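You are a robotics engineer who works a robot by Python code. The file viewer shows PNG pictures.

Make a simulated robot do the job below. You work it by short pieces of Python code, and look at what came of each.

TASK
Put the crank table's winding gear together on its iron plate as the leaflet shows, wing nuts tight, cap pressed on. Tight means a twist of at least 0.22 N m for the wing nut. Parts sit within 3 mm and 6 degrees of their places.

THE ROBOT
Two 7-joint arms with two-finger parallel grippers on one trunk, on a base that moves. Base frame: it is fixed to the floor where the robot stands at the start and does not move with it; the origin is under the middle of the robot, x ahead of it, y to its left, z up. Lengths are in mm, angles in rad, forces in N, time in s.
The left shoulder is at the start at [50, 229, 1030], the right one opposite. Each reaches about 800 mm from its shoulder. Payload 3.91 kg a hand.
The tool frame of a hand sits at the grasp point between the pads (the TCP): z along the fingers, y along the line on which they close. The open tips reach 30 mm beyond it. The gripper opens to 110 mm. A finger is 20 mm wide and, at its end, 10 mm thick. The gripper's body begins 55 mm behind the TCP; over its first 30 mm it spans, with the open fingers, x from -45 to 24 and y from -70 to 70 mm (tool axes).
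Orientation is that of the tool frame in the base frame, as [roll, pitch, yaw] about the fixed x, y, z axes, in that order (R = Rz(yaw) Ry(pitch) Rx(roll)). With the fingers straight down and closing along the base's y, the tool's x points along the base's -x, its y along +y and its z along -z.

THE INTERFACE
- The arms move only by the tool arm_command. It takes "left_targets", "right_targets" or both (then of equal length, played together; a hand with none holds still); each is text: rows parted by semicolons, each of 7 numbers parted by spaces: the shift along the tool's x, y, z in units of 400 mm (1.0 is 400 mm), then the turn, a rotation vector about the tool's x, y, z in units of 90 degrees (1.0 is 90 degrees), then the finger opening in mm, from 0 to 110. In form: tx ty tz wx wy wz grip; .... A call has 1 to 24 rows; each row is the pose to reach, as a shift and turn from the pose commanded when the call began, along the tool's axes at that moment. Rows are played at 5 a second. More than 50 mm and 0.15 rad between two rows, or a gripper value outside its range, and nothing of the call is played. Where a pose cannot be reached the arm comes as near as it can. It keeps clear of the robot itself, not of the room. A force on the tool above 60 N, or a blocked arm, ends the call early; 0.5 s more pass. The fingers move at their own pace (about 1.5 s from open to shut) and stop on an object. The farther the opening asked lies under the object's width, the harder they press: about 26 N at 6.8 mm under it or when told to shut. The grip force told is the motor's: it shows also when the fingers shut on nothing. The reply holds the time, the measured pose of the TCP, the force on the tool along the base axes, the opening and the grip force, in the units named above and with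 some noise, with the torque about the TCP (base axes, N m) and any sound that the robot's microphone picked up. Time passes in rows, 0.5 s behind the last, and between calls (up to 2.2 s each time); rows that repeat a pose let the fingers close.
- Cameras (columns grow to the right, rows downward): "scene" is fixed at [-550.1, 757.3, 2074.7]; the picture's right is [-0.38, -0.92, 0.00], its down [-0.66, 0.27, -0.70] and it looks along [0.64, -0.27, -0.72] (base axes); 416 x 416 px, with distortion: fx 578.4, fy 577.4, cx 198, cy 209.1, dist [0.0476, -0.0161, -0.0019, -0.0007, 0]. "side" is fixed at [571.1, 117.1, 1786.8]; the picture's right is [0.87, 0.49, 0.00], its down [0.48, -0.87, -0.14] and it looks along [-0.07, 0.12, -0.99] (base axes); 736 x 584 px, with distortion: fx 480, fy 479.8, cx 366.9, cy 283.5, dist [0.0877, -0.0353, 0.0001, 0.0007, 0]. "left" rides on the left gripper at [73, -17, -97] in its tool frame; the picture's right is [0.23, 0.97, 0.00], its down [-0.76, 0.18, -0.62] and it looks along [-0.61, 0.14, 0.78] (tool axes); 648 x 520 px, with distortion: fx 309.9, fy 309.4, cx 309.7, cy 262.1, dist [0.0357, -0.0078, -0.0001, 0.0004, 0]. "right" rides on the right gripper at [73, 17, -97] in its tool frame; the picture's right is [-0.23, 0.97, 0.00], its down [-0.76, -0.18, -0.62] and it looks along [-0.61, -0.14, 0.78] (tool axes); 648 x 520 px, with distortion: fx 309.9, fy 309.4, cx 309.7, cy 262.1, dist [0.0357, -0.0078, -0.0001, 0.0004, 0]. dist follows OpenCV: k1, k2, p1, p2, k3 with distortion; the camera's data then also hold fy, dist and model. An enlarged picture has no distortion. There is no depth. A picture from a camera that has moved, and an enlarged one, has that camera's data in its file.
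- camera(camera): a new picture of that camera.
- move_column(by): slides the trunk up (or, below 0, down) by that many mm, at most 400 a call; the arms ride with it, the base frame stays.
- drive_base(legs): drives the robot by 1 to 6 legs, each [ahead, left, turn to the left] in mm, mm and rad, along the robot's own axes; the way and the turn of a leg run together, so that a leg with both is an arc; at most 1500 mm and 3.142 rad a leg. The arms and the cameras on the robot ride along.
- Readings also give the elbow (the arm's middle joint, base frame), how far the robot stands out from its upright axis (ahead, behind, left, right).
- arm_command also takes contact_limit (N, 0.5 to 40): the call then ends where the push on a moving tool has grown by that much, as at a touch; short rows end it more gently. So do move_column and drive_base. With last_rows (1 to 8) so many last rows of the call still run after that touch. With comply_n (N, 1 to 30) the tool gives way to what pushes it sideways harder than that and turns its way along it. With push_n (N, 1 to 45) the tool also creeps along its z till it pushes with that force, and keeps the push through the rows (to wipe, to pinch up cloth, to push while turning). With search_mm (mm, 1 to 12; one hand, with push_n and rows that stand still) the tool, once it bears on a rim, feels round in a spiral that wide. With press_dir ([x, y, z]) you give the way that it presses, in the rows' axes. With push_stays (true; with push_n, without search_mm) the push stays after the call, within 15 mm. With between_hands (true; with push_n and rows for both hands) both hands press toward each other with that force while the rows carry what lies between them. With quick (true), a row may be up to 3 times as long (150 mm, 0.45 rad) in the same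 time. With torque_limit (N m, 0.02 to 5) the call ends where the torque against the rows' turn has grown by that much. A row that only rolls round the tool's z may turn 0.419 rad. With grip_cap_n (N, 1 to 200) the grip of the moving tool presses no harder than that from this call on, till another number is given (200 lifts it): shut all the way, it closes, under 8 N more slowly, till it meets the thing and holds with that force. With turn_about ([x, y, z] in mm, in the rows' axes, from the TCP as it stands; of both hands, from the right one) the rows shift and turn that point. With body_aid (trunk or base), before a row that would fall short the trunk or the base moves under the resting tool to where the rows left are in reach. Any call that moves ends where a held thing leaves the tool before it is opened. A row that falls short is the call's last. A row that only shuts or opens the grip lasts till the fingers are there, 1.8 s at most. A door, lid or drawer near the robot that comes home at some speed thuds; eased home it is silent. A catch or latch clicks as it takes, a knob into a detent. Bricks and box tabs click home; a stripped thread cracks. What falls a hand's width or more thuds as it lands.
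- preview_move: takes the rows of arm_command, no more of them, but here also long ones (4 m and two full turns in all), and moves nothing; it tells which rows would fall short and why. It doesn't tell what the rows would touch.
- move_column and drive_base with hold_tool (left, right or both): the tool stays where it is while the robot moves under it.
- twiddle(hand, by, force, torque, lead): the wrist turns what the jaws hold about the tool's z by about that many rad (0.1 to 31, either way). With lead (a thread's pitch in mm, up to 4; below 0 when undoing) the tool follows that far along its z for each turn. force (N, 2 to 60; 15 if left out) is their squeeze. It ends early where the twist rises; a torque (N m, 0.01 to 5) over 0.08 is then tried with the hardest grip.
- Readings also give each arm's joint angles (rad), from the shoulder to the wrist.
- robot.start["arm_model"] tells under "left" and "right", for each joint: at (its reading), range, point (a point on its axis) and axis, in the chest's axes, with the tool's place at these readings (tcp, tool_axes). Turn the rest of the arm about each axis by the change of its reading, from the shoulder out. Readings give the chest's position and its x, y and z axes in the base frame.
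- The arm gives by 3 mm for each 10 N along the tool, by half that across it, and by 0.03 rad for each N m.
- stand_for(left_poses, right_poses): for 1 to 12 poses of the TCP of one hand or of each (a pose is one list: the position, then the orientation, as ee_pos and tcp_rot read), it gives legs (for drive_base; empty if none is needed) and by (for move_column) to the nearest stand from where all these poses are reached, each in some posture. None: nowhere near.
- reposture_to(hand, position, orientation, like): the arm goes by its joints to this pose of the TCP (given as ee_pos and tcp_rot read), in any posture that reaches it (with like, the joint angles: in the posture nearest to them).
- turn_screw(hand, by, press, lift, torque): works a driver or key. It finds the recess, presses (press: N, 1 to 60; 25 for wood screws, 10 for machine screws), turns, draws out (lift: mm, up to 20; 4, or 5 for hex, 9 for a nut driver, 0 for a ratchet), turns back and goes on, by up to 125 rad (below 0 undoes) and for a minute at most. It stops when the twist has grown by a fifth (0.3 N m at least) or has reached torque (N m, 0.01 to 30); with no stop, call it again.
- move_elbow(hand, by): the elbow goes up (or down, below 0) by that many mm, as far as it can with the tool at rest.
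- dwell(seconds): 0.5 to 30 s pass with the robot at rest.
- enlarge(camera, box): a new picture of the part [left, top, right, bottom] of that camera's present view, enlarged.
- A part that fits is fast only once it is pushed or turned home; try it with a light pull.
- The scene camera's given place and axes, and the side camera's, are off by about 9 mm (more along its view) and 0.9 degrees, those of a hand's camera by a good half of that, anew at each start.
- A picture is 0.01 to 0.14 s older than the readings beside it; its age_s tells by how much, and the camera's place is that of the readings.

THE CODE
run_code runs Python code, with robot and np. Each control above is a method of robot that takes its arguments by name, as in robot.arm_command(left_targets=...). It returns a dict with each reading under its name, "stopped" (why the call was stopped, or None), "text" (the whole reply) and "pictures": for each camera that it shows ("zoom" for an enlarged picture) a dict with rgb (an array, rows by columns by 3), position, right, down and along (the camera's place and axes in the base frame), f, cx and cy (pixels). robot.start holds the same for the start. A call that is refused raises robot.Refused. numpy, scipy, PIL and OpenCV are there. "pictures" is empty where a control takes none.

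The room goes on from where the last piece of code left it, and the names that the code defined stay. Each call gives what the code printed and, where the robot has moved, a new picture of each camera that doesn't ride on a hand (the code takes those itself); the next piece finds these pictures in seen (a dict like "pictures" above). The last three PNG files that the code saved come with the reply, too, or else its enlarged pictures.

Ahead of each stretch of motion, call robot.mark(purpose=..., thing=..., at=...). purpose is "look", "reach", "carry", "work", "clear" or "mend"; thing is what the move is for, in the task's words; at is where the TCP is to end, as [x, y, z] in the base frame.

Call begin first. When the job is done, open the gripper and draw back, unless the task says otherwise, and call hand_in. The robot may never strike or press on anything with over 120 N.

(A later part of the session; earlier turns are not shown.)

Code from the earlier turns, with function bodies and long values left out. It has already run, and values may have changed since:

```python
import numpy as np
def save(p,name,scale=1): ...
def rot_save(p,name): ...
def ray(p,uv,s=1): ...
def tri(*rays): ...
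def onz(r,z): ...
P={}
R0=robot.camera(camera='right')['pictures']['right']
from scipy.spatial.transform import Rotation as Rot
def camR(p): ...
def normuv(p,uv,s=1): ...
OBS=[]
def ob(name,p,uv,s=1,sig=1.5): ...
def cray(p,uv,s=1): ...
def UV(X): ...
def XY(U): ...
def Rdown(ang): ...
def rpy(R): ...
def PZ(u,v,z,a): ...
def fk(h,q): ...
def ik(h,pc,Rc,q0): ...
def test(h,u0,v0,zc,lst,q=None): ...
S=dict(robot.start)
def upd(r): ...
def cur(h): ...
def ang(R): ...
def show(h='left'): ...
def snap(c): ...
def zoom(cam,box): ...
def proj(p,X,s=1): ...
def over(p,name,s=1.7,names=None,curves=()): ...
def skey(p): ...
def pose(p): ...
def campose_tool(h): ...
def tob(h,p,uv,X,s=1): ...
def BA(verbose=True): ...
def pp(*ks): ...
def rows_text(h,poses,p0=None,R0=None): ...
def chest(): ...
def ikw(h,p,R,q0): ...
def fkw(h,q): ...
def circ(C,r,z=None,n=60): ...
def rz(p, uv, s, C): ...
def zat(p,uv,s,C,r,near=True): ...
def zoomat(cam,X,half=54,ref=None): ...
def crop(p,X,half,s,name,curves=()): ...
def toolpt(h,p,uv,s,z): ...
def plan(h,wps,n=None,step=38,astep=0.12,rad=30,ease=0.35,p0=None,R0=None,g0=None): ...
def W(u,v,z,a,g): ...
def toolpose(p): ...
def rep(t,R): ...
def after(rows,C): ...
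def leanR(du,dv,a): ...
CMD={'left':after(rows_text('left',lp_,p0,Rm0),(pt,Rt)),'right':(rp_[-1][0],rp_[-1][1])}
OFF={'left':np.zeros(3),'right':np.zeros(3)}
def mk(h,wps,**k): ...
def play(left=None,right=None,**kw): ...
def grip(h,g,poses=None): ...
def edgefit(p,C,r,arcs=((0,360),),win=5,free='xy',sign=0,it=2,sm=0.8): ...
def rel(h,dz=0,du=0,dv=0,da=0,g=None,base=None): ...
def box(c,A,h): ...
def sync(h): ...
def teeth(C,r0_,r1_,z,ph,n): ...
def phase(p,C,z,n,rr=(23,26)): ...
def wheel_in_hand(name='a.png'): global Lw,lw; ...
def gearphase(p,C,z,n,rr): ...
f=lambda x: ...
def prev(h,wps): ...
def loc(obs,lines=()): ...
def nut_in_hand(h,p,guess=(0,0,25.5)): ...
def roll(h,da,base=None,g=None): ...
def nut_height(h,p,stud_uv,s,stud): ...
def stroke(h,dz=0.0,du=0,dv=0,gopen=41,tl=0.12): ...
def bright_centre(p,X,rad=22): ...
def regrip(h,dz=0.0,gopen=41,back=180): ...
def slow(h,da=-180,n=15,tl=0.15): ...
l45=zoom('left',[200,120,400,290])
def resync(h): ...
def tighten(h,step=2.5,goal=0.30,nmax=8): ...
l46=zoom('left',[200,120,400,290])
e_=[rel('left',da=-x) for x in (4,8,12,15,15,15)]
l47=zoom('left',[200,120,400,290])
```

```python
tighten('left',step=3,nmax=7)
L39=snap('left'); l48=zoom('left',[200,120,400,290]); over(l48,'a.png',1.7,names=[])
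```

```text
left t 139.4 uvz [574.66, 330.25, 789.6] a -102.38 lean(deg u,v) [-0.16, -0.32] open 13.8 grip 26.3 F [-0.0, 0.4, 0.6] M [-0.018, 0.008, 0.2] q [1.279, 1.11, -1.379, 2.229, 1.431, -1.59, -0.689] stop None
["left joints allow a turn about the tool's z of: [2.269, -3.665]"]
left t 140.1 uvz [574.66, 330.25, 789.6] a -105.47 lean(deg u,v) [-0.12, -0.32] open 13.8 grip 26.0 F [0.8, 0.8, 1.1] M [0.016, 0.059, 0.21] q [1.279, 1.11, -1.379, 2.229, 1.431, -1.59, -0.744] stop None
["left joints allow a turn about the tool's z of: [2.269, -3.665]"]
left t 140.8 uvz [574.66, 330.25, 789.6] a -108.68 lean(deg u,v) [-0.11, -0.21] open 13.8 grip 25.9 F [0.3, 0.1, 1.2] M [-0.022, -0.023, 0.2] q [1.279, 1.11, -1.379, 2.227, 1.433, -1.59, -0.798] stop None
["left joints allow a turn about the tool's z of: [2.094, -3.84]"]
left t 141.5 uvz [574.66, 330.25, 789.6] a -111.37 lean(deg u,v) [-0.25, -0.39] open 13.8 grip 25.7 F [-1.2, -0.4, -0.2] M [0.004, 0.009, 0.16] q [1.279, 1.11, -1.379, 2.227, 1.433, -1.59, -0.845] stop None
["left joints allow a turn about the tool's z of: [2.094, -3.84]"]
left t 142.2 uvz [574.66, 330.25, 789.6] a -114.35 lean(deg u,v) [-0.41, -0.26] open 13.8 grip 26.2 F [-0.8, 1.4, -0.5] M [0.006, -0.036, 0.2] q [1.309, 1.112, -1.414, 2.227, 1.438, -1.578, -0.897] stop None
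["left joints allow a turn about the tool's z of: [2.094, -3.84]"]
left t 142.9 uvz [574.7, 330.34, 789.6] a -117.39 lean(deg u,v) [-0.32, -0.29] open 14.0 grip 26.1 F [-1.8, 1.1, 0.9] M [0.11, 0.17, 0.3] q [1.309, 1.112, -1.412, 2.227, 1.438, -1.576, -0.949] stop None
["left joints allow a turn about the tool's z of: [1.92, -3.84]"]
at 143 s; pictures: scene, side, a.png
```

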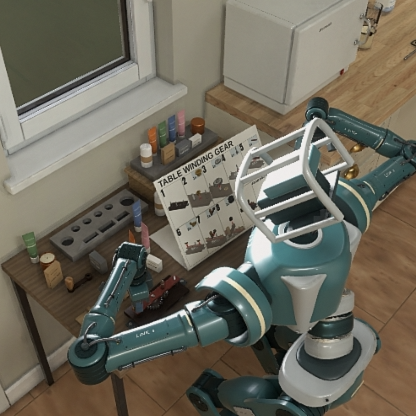

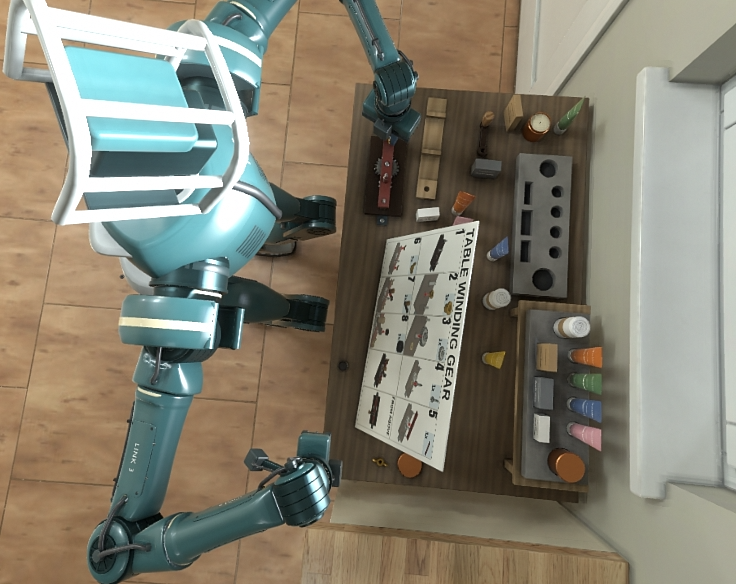

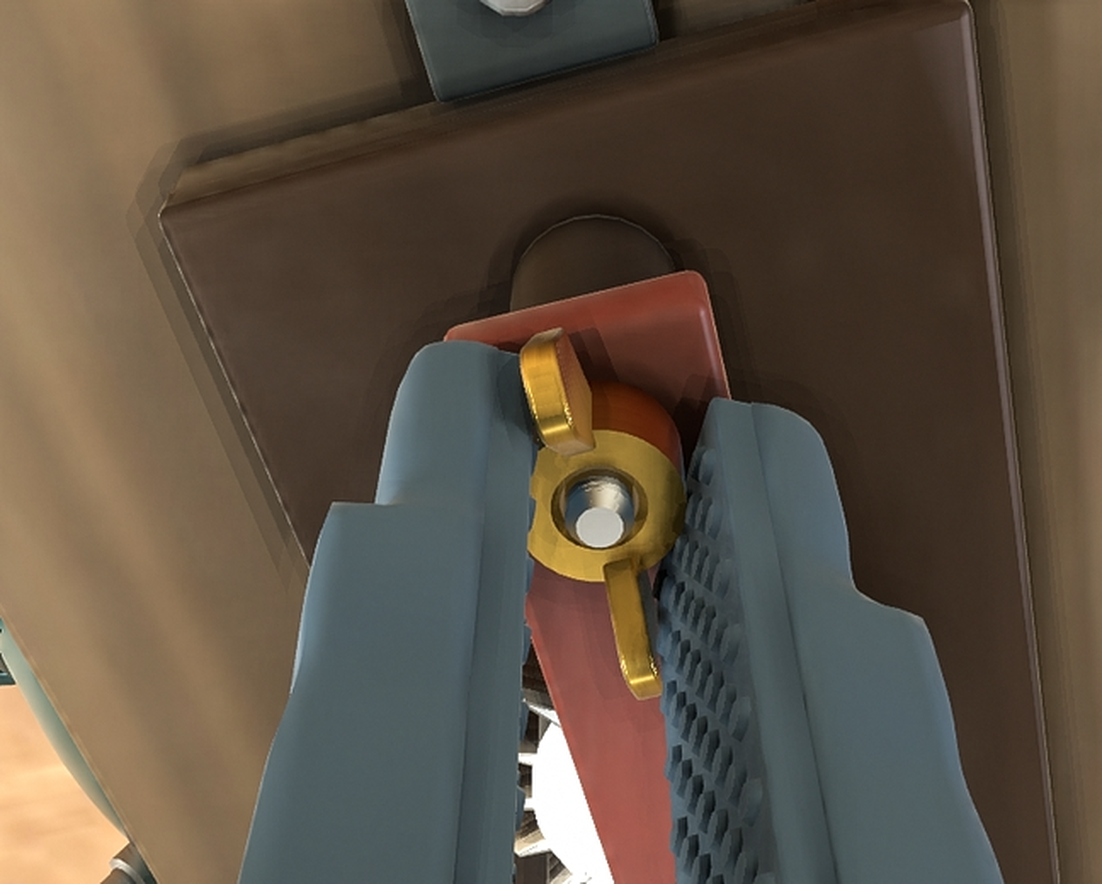

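```python
tighten('left',step=2.5,goal=0.35,nmax=3)
L40=snap('left'); l49=zoom('left',[200,120,400,290]); over(l49,'a.png',1.7,names=[])
```

```text
left t 143.6 uvz [574.7, 330.34, 789.6] a -120.03 lean(deg u,v) [-0.41, -0.29] open 14.0 grip 25.6 F [-2.8, 2.5, 0.3] M [-0.054, 0.002, 0.24] q [1.309, 1.11, -1.412, 2.225, 1.44, -1.578, -0.995] stop None
["left joints allow a turn about the tool's z of: [1.92, -4.014]"]
left t 144.3 uvz [574.7, 330.34, 789.6] a -122.26 lean(deg u,v) [-0.38, -0.44] open 14.0 grip 25.7 F [-1.5, 1.8, 0.8] M [0.179, 0.128, 0.25] q [1.307, 1.112, -1.412, 2.225, 1.44, -1.576, -1.033] stop None
["left joints allow a turn about the tool's z of: [1.92, -4.014]"]
left t 145.0 uvz [574.7, 330.34, 789.6] a -124.95 lean(deg u,v) [-0.51, -0.27] open 14.0 grip 25.5 F [-2.5, 1.2, -0.6] M [0.007, 0.041, 0.22] q [1.309, 1.11, -1.412, 2.224, 1.442, -1.578, -1.08] stop None
["left joints allow a turn about the tool's z of: [1.92, -4.014]"]
at 145 s; pictures: scene, side, a.png
```

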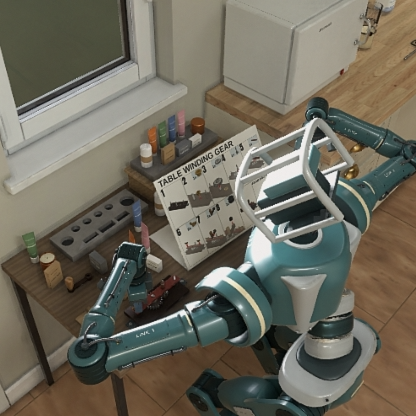

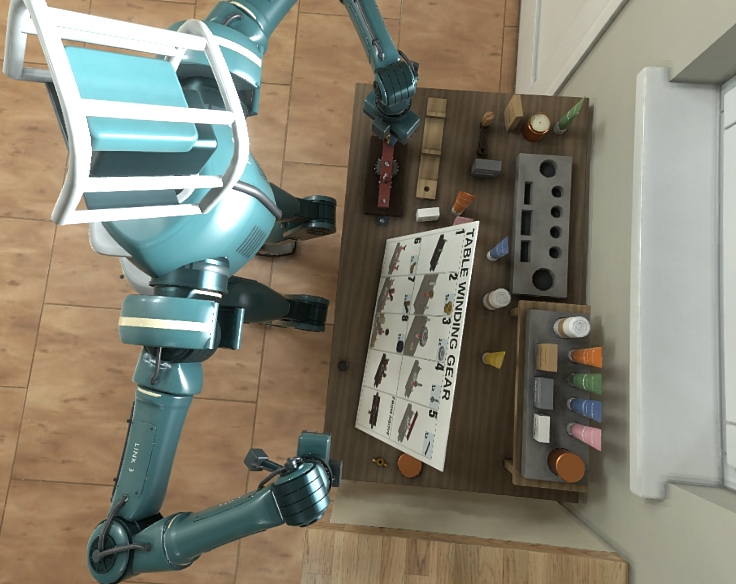

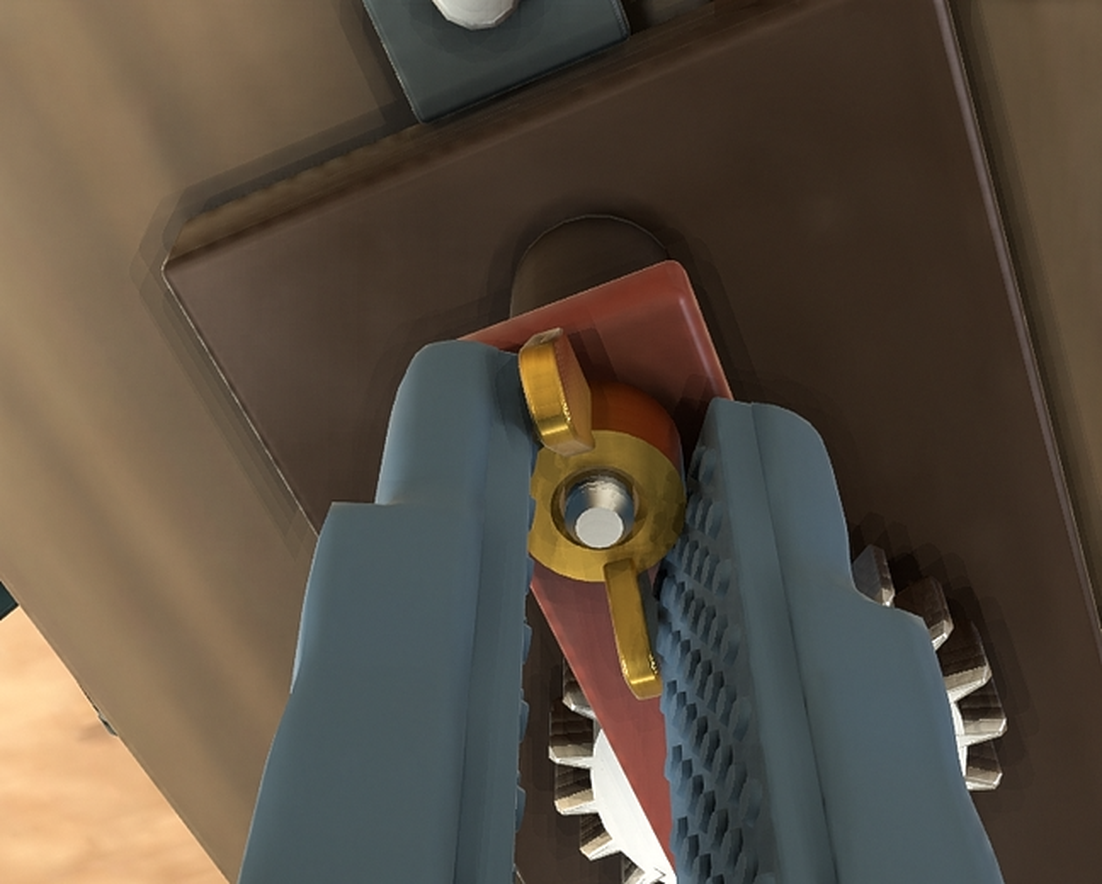

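```python
def tighten2(h,step=8,goal=0.33,nmax=6):
    for i in range(nmax):
        r=play(**{h:[rel(h,da=-step/2),rel(h,da=-step)]})
        if S[h+'_moment'][2]>=goal or r['stopped'] or any(w in r['text'] for w in('sound','crack','heard')): break
tighten2('left',nmax=5)
L41=snap('left'); l50=zoom('left',[200,120,400,290]); over(l50,'a.png',1.7,names=[])
```

```text
left t 145.9 uvz [574.61, 330.39, 789.6] a -132.86 lean(deg u,v) [-0.25, -0.32] open 14.0 grip 26.1 F [-1.5, 1.5, 0.0] M [-0.049, -0.011, 0.3] q [1.307, 1.112, -1.412, 2.227, 1.438, -1.578, -1.218] stop None
["left joints allow a turn about the tool's z of: [1.745, -4.189]"]
left t 146.7 uvz [574.61, 330.39, 789.6] a -140.77 lean(deg u,v) [-0.33, -0.23] open 14.0 grip 26.3 F [-1.3, 1.5, 0.6] M [0.119, 0.166, 0.34] q [1.307, 1.112, -1.412, 2.227, 1.438, -1.578, -1.356] stop None
["left joints allow a turn about the tool's z of: [1.571, -4.363]"]
at 147 s; pictures: scene, side, a.png
```

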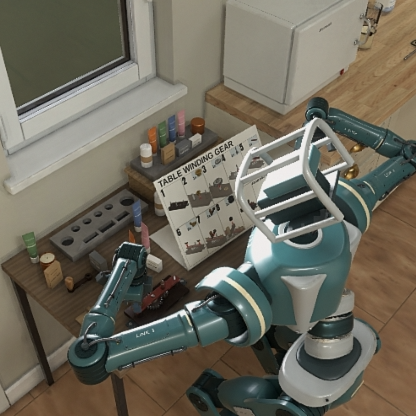

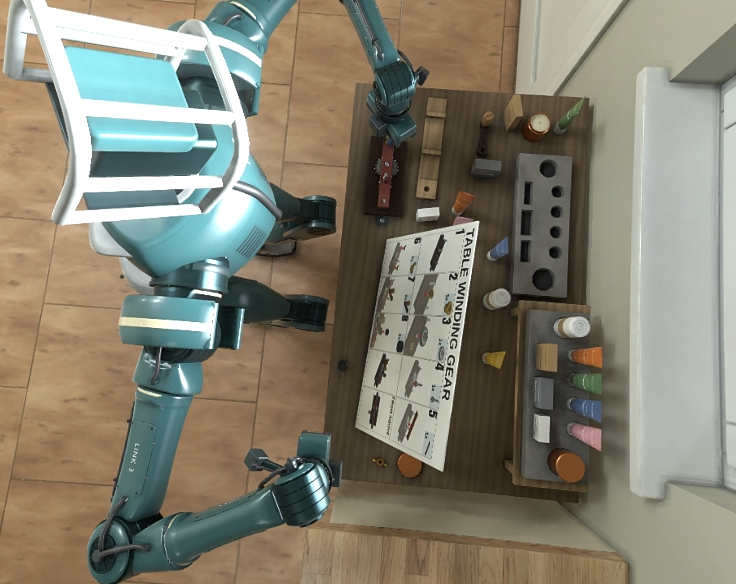

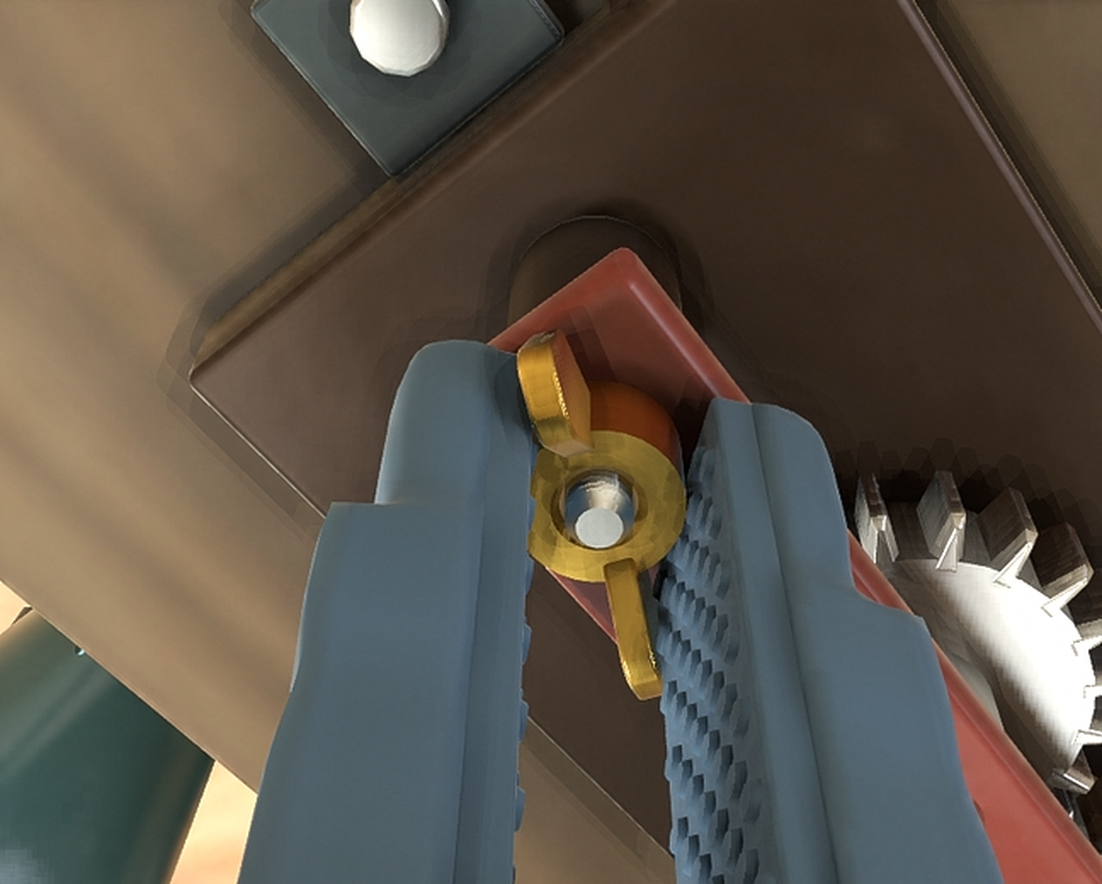

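```python
R3=snap('right'); r5=zoom('right',[20,80,330,330]); over(r5,'a.png',1.7,names=['nutB'])
r6=zoomat('right',P['nutB'],50,R3); over(r6,'b.png',1.4,names=['nutB'])
s14=zoom('side',[280,420,480,580]); over(s14,'c.png',1.5,names=['nutB','leaf_br','leaf_tr'])
```

```text
at 147 s; pictures: a.png, b.png, c.png
```

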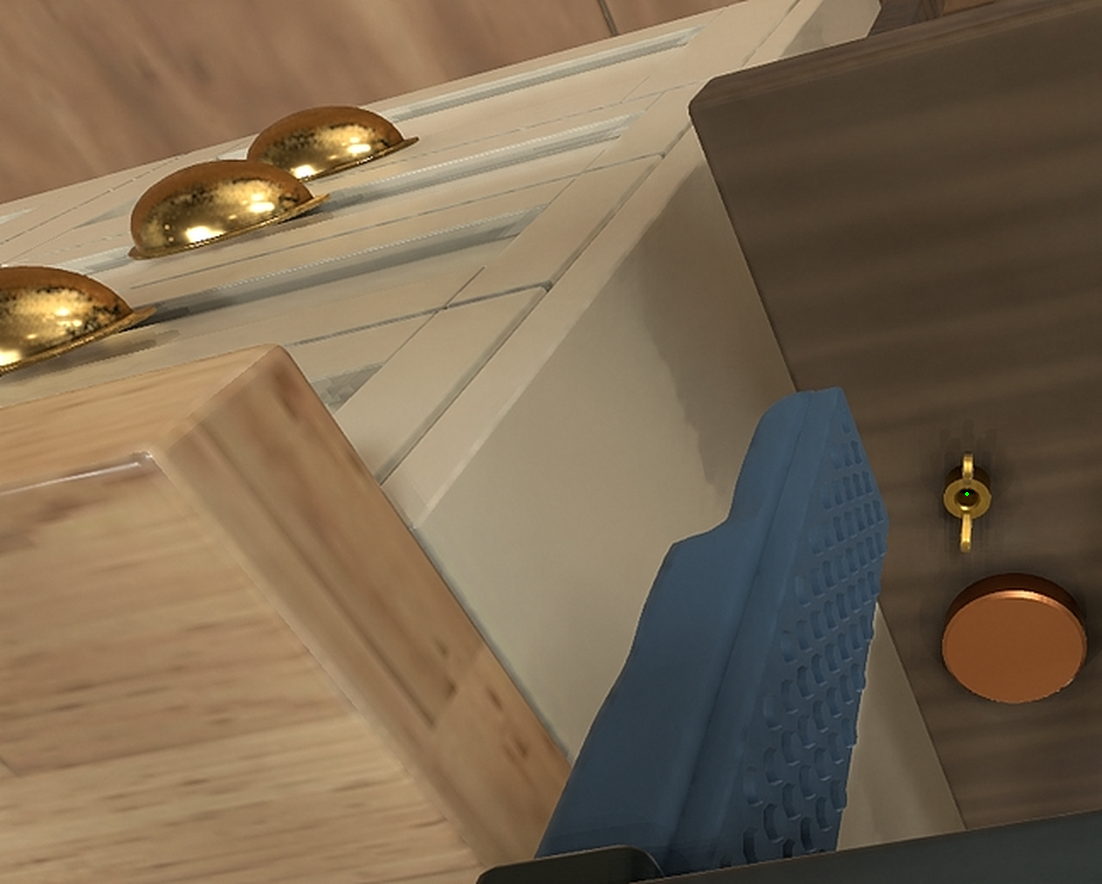

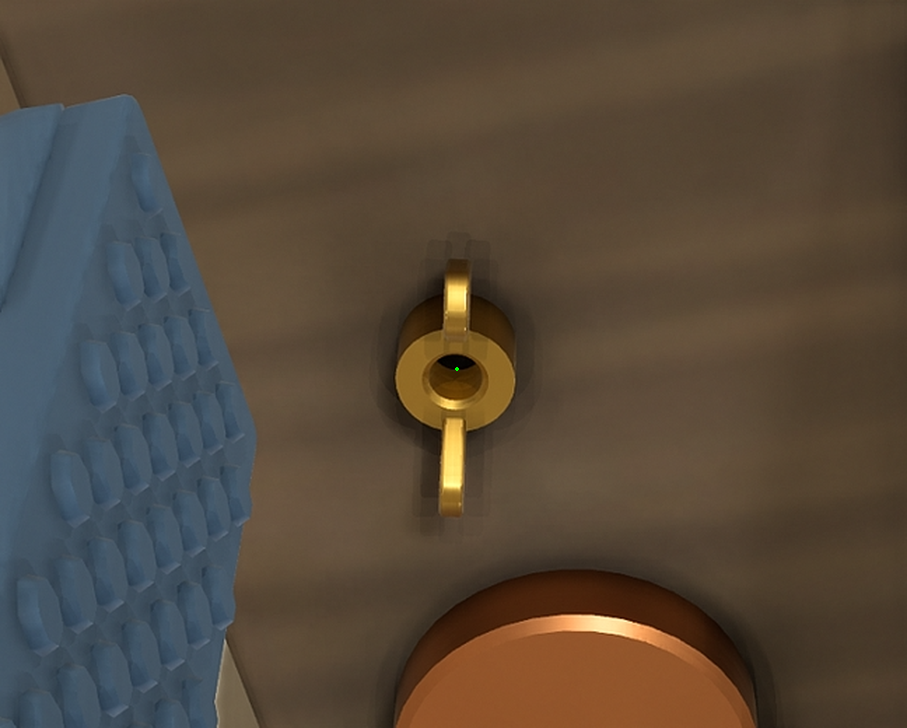

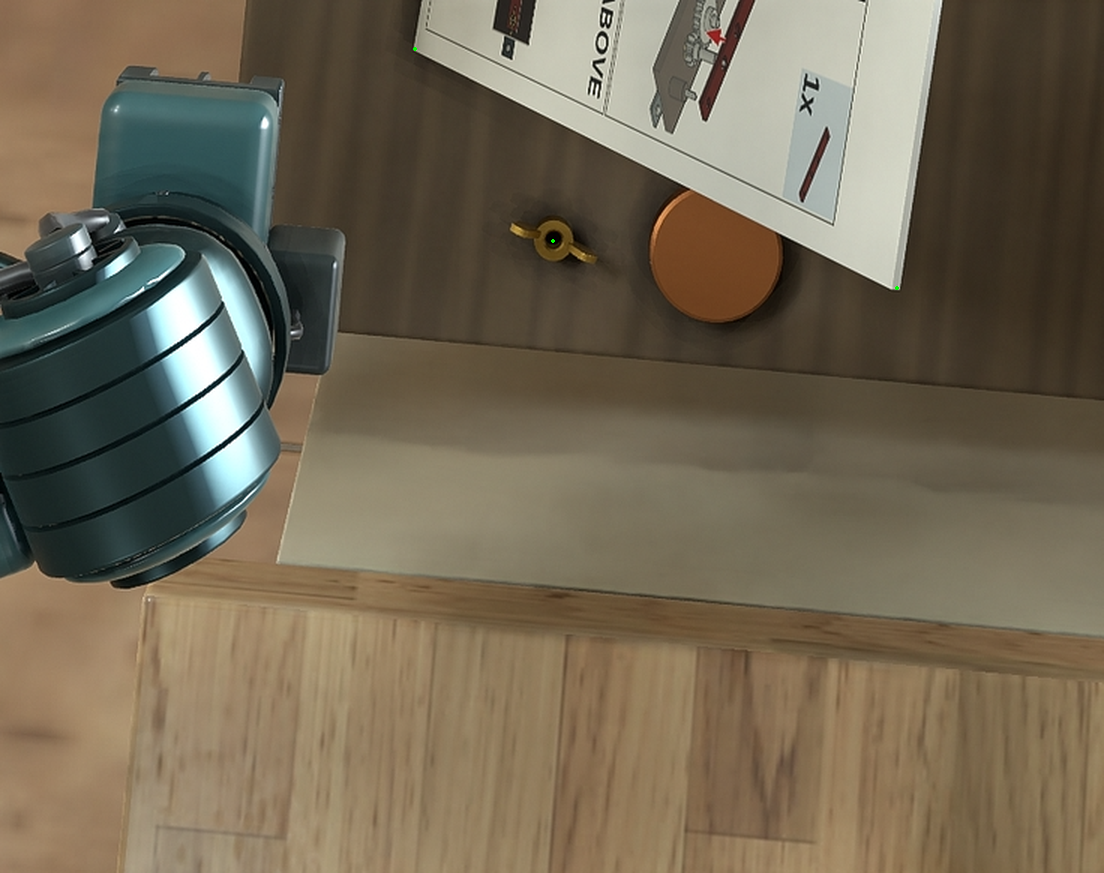

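```python
Ct,e=tri(cray(r5,(153,456),1.7),cray(s14,(149,596),1.5)); print('counter top corner',UV(Ct),e)
Cb,e=tri(cray(r5,(280,346),1.7),cray(s14,(165,559),1.5)); print('counter lower corner',UV(Cb),e)
Cs,e=tri(cray(r5,(413,527),1.7),cray(s14,(278,563),1.5)); print('side panel top front',UV(Cs),e)
print('top edge further back',UV(onz(cray(s14,(690,646),1.5),Ct[2])))
print('leaflet',UV(P['leaf_br']),UV(P['leaf_tr']),'nut',UV(P['nutB']),UV(onz(cray(r6,(456,381),1.4),717.4)),UV(onz(cray(s14,(553,241),1.5),717.4)))
w0=UV(onz(cray(s14,(514,229),1.5),725)); w1_=UV(onz(cray(s14,(594,259),1.5),725)); print('wing dir',np.degrees(np.arctan2(*(w1_-w0)[1::-1])))
print('lid',UV(onz(cray(s14,(716,256),1.5),722)),UV(onz(cray(s14,(650,250),1.5),722)))
# gripper as points in the tool frame
def boxpts(x,y,z,n=9): return np.array([[a,b,c] for a in np.linspace(*x,n) for b in np.linspace(*y,n) for c in np.linspace(*z,n)])
th_=np.linspace(0,2*np.pi,36)
def gpts(sg,op):
    G=[boxpts((-25,25),(-55,55),(-112,-55)),boxpts((-46,-24),(-21,21),(-115,-65)),boxpts((60,103),(sg*2,sg*37),(-126,-90)),boxpts((-10,10),(-op/2-18,op/2+18),(-55,10)),boxpts((-10,10),(-op/2-10,op/2+10),(10,32.8))]
    G+=[np.c_[rr*np.cos(th_),rr*np.sin(th_),np.full(36,zz)] for rr,zz in ((42,-115),(42,-135),(45,-150),(60,-170),(60,-190),(60,-230))]
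    return np.vstack(G)
lb,lt=UV(P['leaf_br']),UV(P['leaf_tr']); lL=UV(P['leaf_tl']); e1=(lt-lb)/np.linalg.norm(lt-lb); e2=(lL-lt)/np.linalg.norm(lL-lt); nl=np.cross(e1,e2)
def clear(u,v,z,a,op=26,tilt=0):
    R=Rot.from_euler('z',np.radians(a)).as_matrix()@np.diag([-1,1,-1.])@Rot.from_euler('y',np.radians(tilt)).as_matrix(); X=gpts(1,op)@R.T+[u,v,z]
    d=X-lb; s1_=d@e1; s2_=d@e2; s3_=d@nl
    dl=np.sqrt(np.maximum(0,-s1_)**2+np.maximum(0,s1_-np.linalg.norm(lt-lb))**2+np.maximum(0,-s2_)**2+np.maximum(0,np.abs(s3_)-3)**2).min()
    c=UV(Ct); dc=np.sqrt(np.maximum(0,X[:,1]-c[1])**2+np.maximum(0,X[:,2]-c[2])**2+np.maximum(0,c[0]-X[:,0])**2).min()
    return round(dl,1),round(dc,1)
nB=UV(P['nutB'])
for a in (-30,-15,-5,5,15): print(a,[[clear(nB[0],nB[1]+dv,z,a) for z in (743,770,800)] for dv in (0,-3)])
```

```text
counter top corner [ 487.1 -456.3  878.5] [0.3, 0.3]
counter lower corner [ 487.3 -458.5  839. ] [0.0, 0.0]
side panel top front [ 525.3 -456.1  840. ] [0.1, 0.1]
top edge further back [ 660.7 -456.6  878.5]
leaflet [ 554.2 -306.5  713.7] [ 704.1 -319.7  972.2] nut [ 613.5 -372.3  717.3] [ 615.2 -372.9  717.4] [ 613.4 -372.5  717.4]
wing dir -14.94923145642074
lid [ 675.6 -371.6  722. ] [ 650.4 -371.6  722. ]
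-30 [[(np.float64(0.0), np.float64(23.9)), (np.float64(0.0), np.float64(23.9)), (np.float64(5.6), np.float64(23.9))], [(np.float64(3.0), np.float64(20.9)), (np.float64(3.0), np.float64(20.9)), (np.float64(8.4), np.float64(20.9))]]
-15 [[(np.float64(1.9), np.float64(24.4)), (np.float64(4.1), np.float64(24.4)), (np.float64(7.3), np.float64(24.4))], [(np.float64(4.9), np.float64(21.4)), (np.float64(7.1), np.float64(21.4)), (np.float64(9.9), np.float64(21.4))]]
-5 [[(np.float64(5.4), np.float64(27.1)), (np.float64(5.4), np.float64(27.1)), (np.float64(5.5), np.float64(27.1))], [(np.float64(8.4), np.float64(24.1)), (np.float64(8.4), np.float64(24.1)), (np.float64(8.4), np.float64(24.1))]]
5 [[(np.float64(1.9), np.float64(27.1)), (np.float64(1.9), np.float64(27.1)), (np.float64(1.9), np.float64(27.1))], [(np.float64(4.9), np.float64(24.1)), (np.float64(4.9), np.float64(24.1)), (np.float64(4.9), np.float64(24.1))]]
15 [[(np.float64(0.2), np.float64(24.4)), (np.float64(0.2), np.float64(24.4)), (np.float64(8.0), np.float64(24.4))], [(np.float64(3.2), np.float64(21.4)), (np.float64(3.2), np.float64(21.4)), (np.float64(8.4), np.float64(21.4))]]
at 147 s; pictures: none, as the robot has not moved
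```

```python
robot.mark(purpose='clear',thing='wing nut',at=[float(x) for x in XY([575,329,830])])
play(left=[rel('left',g=34)])
CMD['left']=(CMD['left'][0],leanR(-0.2,-0.2,ang(cur('left')[1])))
CMD['right']=(XY([499.2,-329.2,929.7]),leanR(0,0.05,0.15))
OFF['left']=np.zeros(3); OFF['right']=np.zeros(3)
ck=UV(P['crankhole'])
robot.mark(purpose='reach',thing='wing nut',at=[float(x) for x in XY([613.5,-378.5,743])])
lp_=mk('left',[W(575,330,828,-138,34),W(740,336,828,-97,38),W(ck[0],ck[1],812,-91.5,38),W(ck[0],ck[1],785,-91.5,38)],rad=14,step=32)
rp_=mk('right',[W(535,-375,850,-6,36),W(580,-378.5,790,-7,36)],n=len(lp_),rad=25)
pv=robot.preview_move(left_targets=rows_text('left',lp_,*CMD['left']),right_targets=rows_text('right',rp_,*CMD['right'])); print(pv['text'])
print(robot.preview_move(right_targets=rows_text('right',rp_[-3:]+[W(613.5,-378.5,743,-7,36)],*CMD['right']))['text'])
if 'every row' in pv['text']:
    play(left=lp_,right=rp_)
    R4=snap('right'); print(over(R4,'a.png',1.7)); L42=snap('left'); print(over(L42,'b.png',1.7))
    s15=zoom('side',[280,420,480,580]); over(s15,'c.png',1.3,names=['nutB'])
```

```text
left t 147.2 uvz [575.58, 328.41, 789.7] a -141.22 lean(deg u,v) [-0.38, -0.26] open 33.8 grip 0.0 F [0.0, -0.1, -0.4] M [0.0, 0.0, -0.02] q [1.309, 1.107, -1.412, 2.224, 1.438, -1.58, -1.363] stop None
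["left joints allow a turn about the tool's z of: [1.571, -4.363]"]
every row is in reach
every row is in reach
left t 149.9 uvz [791.41, 332.32, 785.7] a -91.66 lean(deg u,v) [0.03, -0.0] open 37.2 grip 0.1 F [0.5, -0.7, -0.4] M [0.072, -0.011, -0.01] q [1.393, 0.62, -1.4, 1.232, 1.412, -1.583, -1.007] stop None
right t 149.9 uvz [580.28, -378.37, 791.7] a -6.8 lean(deg u,v) [-0.09, -0.31] open 36.2 grip 0.1 F [0.4, 0.7, -1.2] M [-0.031, 0.003, -0.01] q [1.443, 1.592, -1.567, 1.892, -1.611, 1.456, -2.714] stop None
["left joints allow a turn about the tool's z of: [1.92, -4.014]", "right joints allow a turn about the tool's z of: [5.585, -0.175]"]
{'leaf_br': (763, 81), 'nutB': (582, 358), 'wheel': (864, 432)}
{'bathsoap1': (437, 450), 'bathsoap2': (608, 480), 'br3': (82, 163), 'br4': (133, 362), 'bush': (326, 411), 'cap': (73, 816), 'crankhole': (522, 299), 'facesoap': (238, 617), 'knobtop': (600, 65), 'leaf_br': (160, 854), 'nutB': (231, 878), 'orangetop1': (225, 844), 'orangetop2': (339, 856), 'piniontop': (60, 634), 'platecornerB2': (80, 567), 'screwB': (0, 563), 'standhole': (181, 474), 'wheel': (515, 595)}
at 150 s; pictures: scene, side, a.png, b.png, c.png
```

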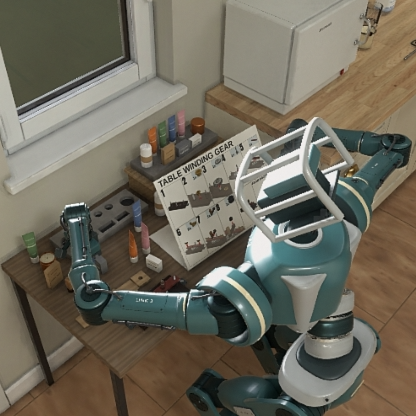

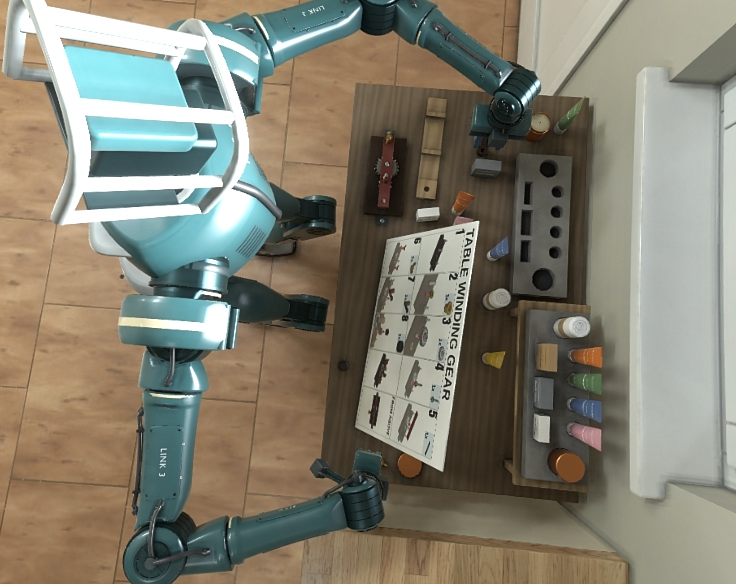

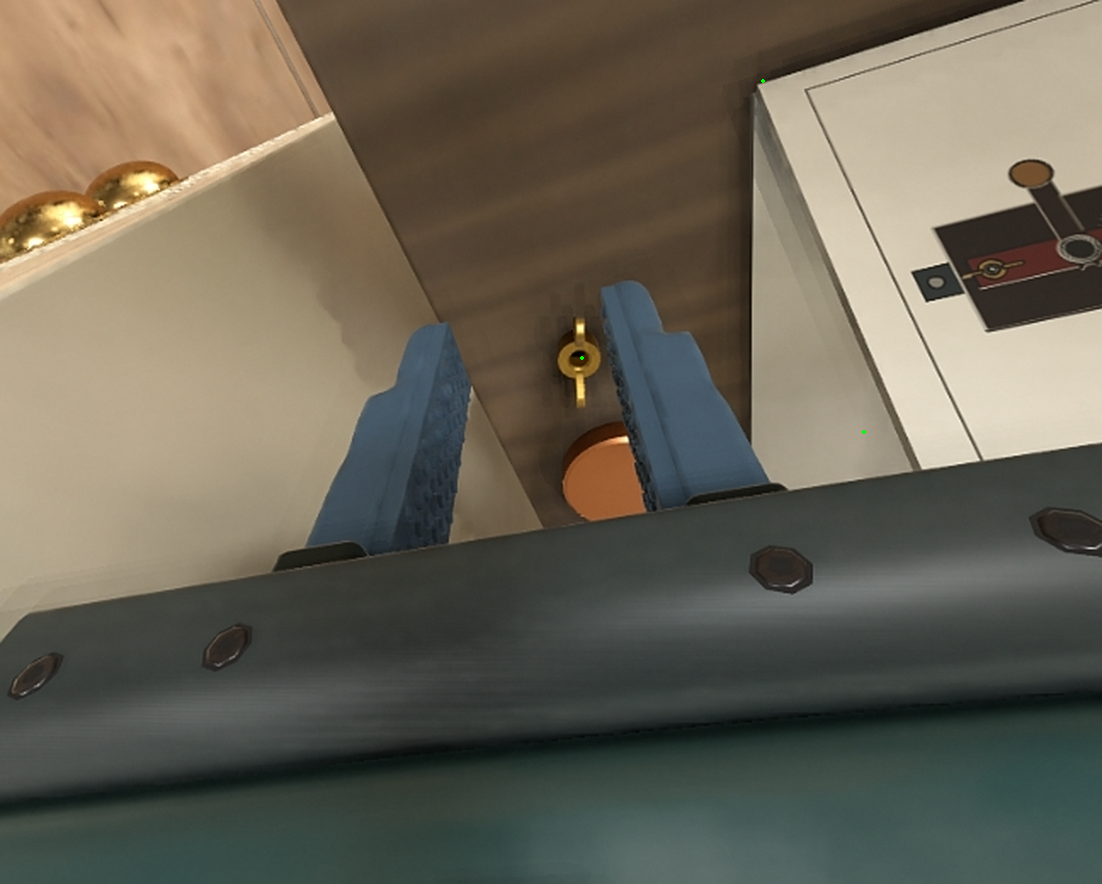

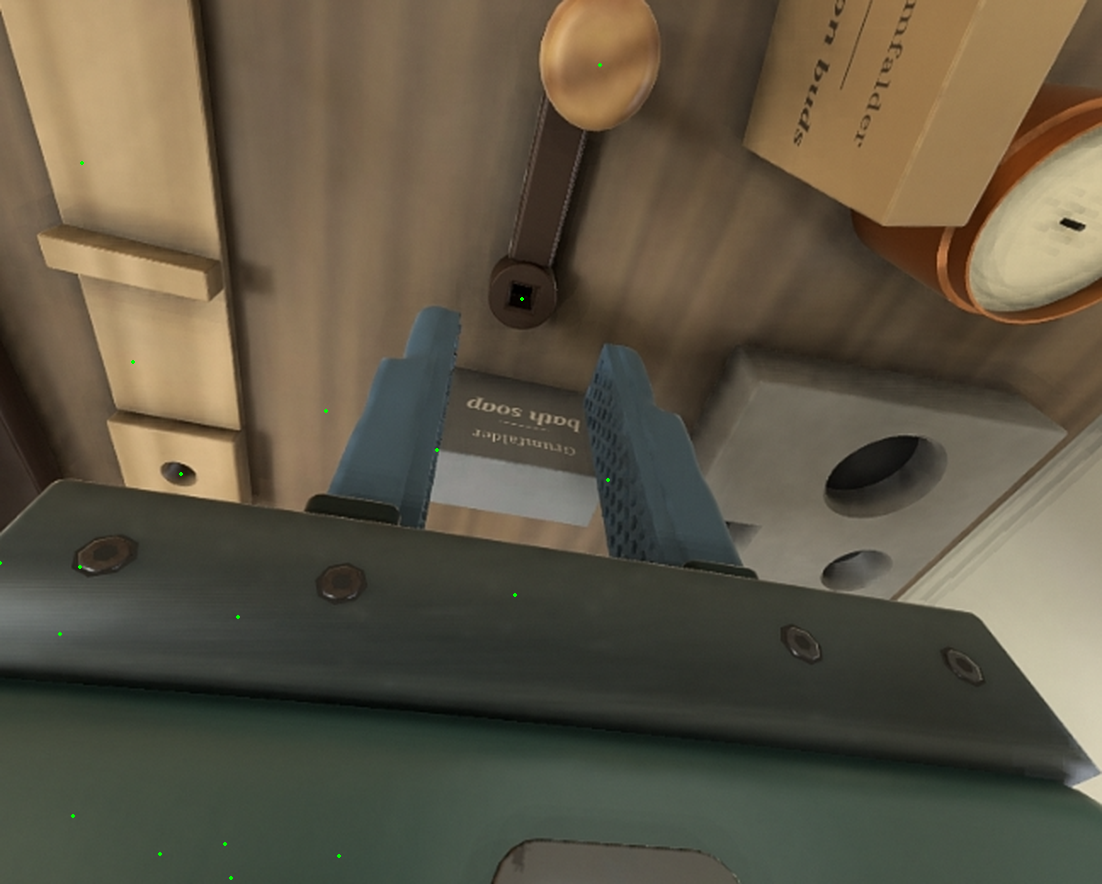

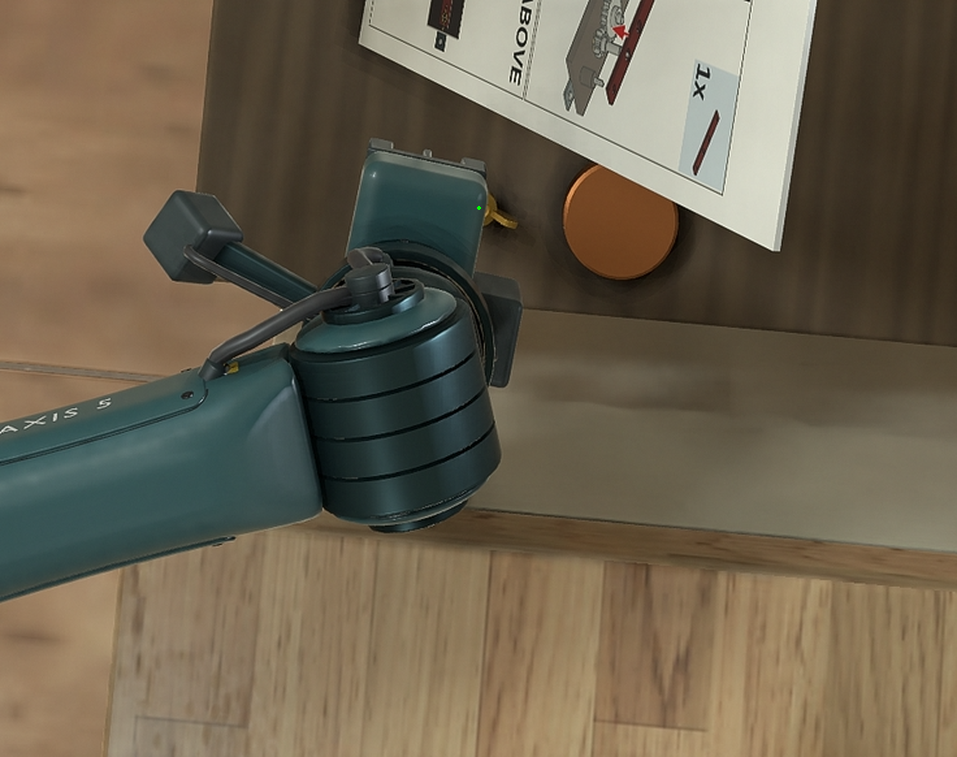

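```python
r7=zoomat('right',P['nutB'],50,R4)
C,rr,e=edgefit(r7,P['nutB'],7.44,arcs=((20,140),(200,320)),win=14,free='xy',it=3); print(UV(C),e)
ob('nutB',r7,tuple(proj(r7,C)),1,1.0); ob('leaf_br',R4,(757,84),1.7,3); ob('nutB',r6,(456,381),1.4,2); ob('nutB',s14,(553,241),1.5)
for nm in ('platecornerB1',): OBS[:]=[o for o in OBS if not(o[0]==nm and o[1] is R0)]
Pk={k:v.copy() for k,v in P.items()}
BA(); pp('nutB','cap','studB_top','studA_top','crankhole')
t,R=toolpose(R4); print(rep(t,R),rep(*CMD['right']))
over(r7,'a.png',1.2,names=['nutB'],curves=[circ(P['nutB'],7.44)])
OFF['right']=CMD['right'][0]-t; nB=UV(P['nutB'])
pl=mk('right',[W(nB[0]-0.7,nB[1]-6,768,-7,36),W(nB[0]-0.7,nB[1]-6,752,-7,36)],n=8,rad=6)
r=play(right=pl,contact_limit=3)
R5=snap('right'); r8=zoom('right',[230,130,430,300]); over(r8,'b.png',1.6,names=['nutB'])
s16=zoom('side',[330,420,450,520]); over(s16,'c.png',1.3,names=['leaf_tr','leaf_br'])
```

```text
[ 614.3 -373.5  717.3] 0.01919218823615365
side [3.  2.5 0.9] [-0.48, -0.35, -0.14]
scene [-1.3 -0.2 -7.5] [1.4, 0.45, -0.18]
left [-1.4  1.8  4.2] [-0.25, 0.69, 0.22]
right [-1.8  5.1 13.3] [-0.32, 0.18, 0.07]
rms 0.46 tool [ 1.   0.1  0.7  0.7 -0.2  0.1 -0.9  1.1 -0.5 -0.   0.7  1.1 -0.4 -0.5 -0.4  1.3  2.1  0.7 -0.6 -0.5 -1.5  0.7  1.2 -0.7  1.4 -0.2 -1.8  0.1]
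  nutB [614.21, -372.99, 717.38]
  cap [516.92, -180.75, 720.43]
  studB_top [575.44, 185.17, 767.21]
  studA_top [575.24, 328.92, 767.13]
  crankhole [791.07, 334.12, 719.76]
([580.44, -378.97, 790.73], np.float64(-6.78), [-0.18, -0.18]) ([580.0, -378.5, 790.0], np.float64(-7.0), [0.0, 0.0])
right t 152.5 uvz [613.1, -378.67, 750.8] a -6.8 lean(deg u,v) [0.02, -0.32] open 36.2 grip 0.1 F [-0.4, -0.7, -0.9] M [-0.018, 0.008, 0.0] q [1.372, 1.468, -1.599, 1.754, -1.637, 1.354, -2.723] stop None
["right joints allow a turn about the tool's z of: [5.585, -0.175]"]
at 153 s; pictures: scene, side, a.png, b.png, c.png
```

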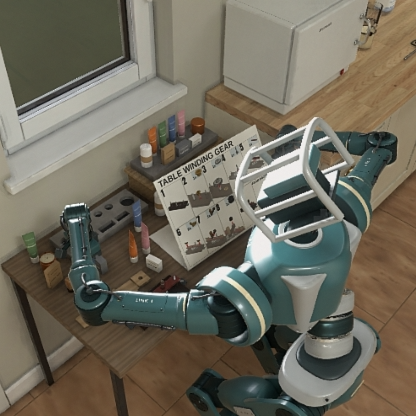

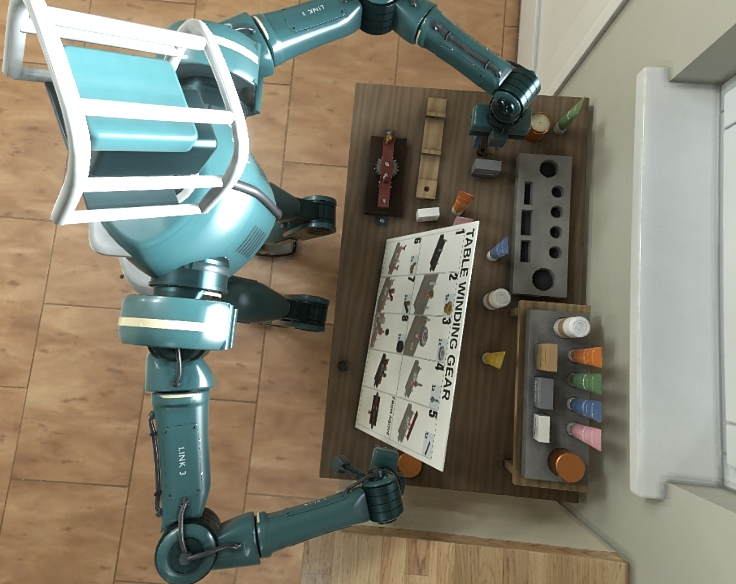

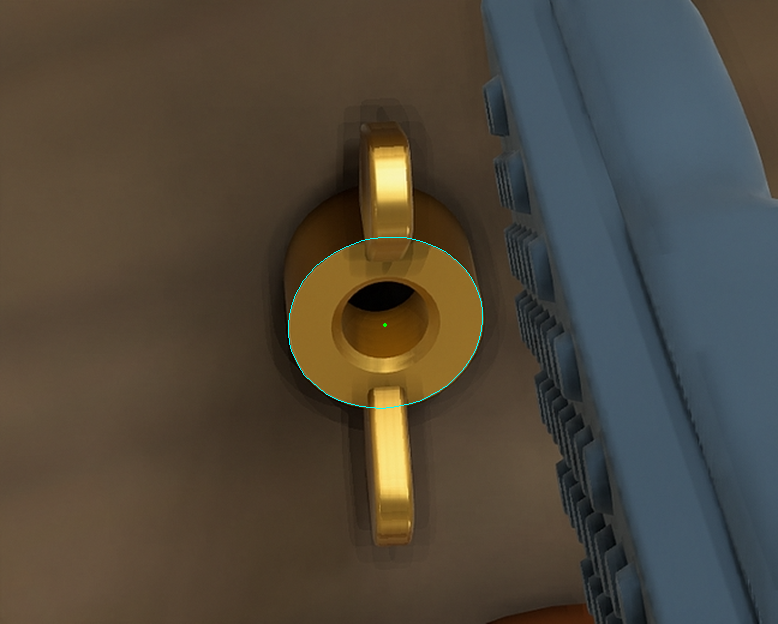

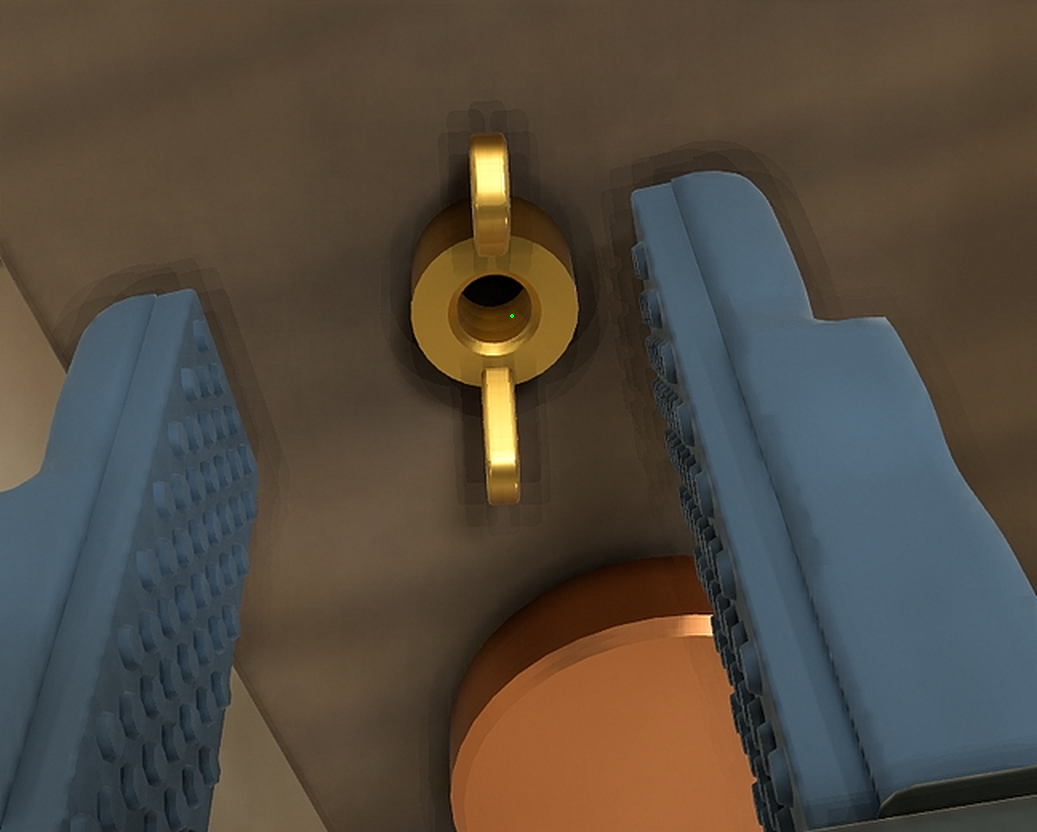

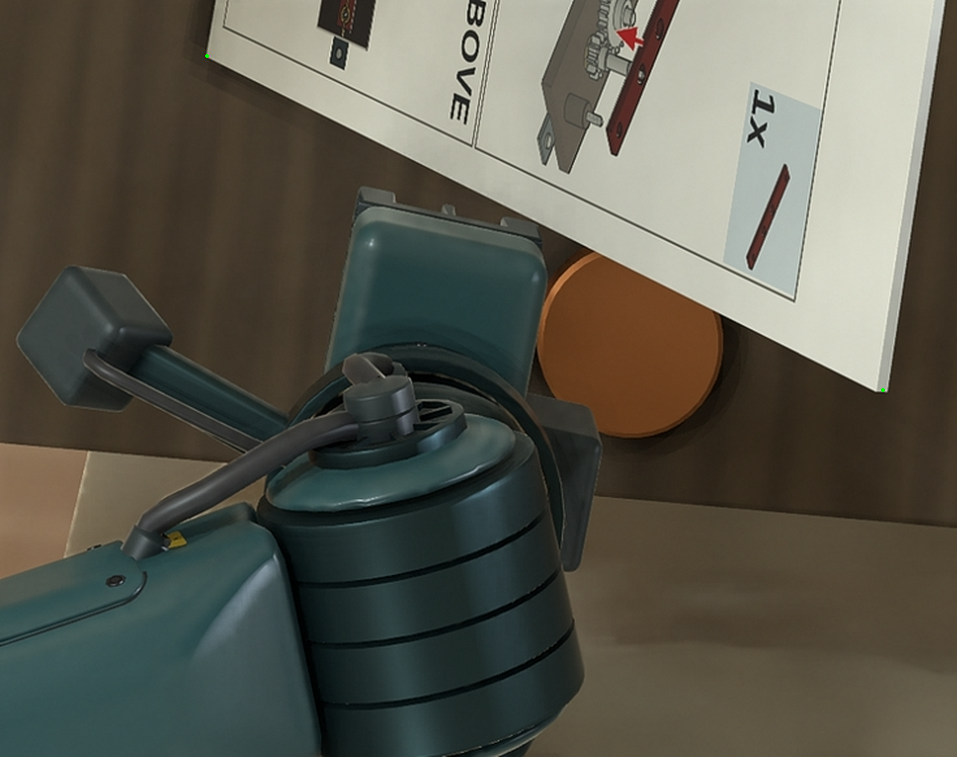

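```python
t,R=loc([('nutB',r8,(495,313),1.6)]); print(rep(t,R))
C,rr,e=edgefit(r8,P['nutB'],7.44,arcs=((20,140),(200,320)),win=8,free='xyz',it=3); nt=R.T@(C-t); print('nut in tool',nt.round(2).tolist(),e)
C2,rr,e=edgefit(r8,P['nutB'],7.44,arcs=((20,140),(200,320)),win=8,free='xy',it=3); nt2=R.T@(C2-t); print('nut in tool (table height)',nt2.round(2).tolist(),e)
nt=(nt+nt2)/2
mv=UV(R@np.array([nt[0],0,nt[2]-25.8])); print(mv)
pl=plan('right',[rel('right',mv[2],mv[0],mv[1],g=34)],n=3,p0=CMD['right'][0],R0=CMD['right'][1])
r=play(right=pl,contact_limit=3)
if not r['stopped']:
    play(right=[rel('right',g=0)])
    R6=snap('right'); r9=zoom('right',[245,140,385,260]); over(r9,'b.png',1.5,names=[])
```

```text
loc [1.41, 0.25, -0.02] res [0.3 0.1]
([613.27, -378.48, 751.64], np.float64(-6.76), [-0.02, -0.23])
nut in tool [-0.24, 5.56, 34.19] 0.0017279227298754307
nut in tool (table height) [-0.26, 5.56, 34.24] 0.0010411244509969109
[ 0.2 -0.1 -8.4]
right t 153.6 uvz [613.26, -378.3, 743.9] a -6.8 lean(deg u,v) [0.03, -0.21] open 33.6 grip 0.1 F [0.3, 0.9, -0.6] M [0.013, 0.005, 0.04] q [1.356, 1.461, -1.607, 1.747, -1.644, 1.33, -2.721] stop None
["right joints allow a turn about the tool's z of: [5.585, -0.175]"]
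right t 154.4 uvz [613.26, -378.3, 744.0] a -6.8 lean(deg u,v) [0.03, -0.21] open 12.7 grip 25.7 F [-1.2, -0.4, 0.6] M [0.023, -0.022, 0.0] q [1.356, 1.461, -1.607, 1.749, -1.644, 1.332, -2.721] stop None
["right joints allow a turn about the tool's z of: [5.585, -0.175]"]
at 154 s; pictures: scene, side, b.png
```

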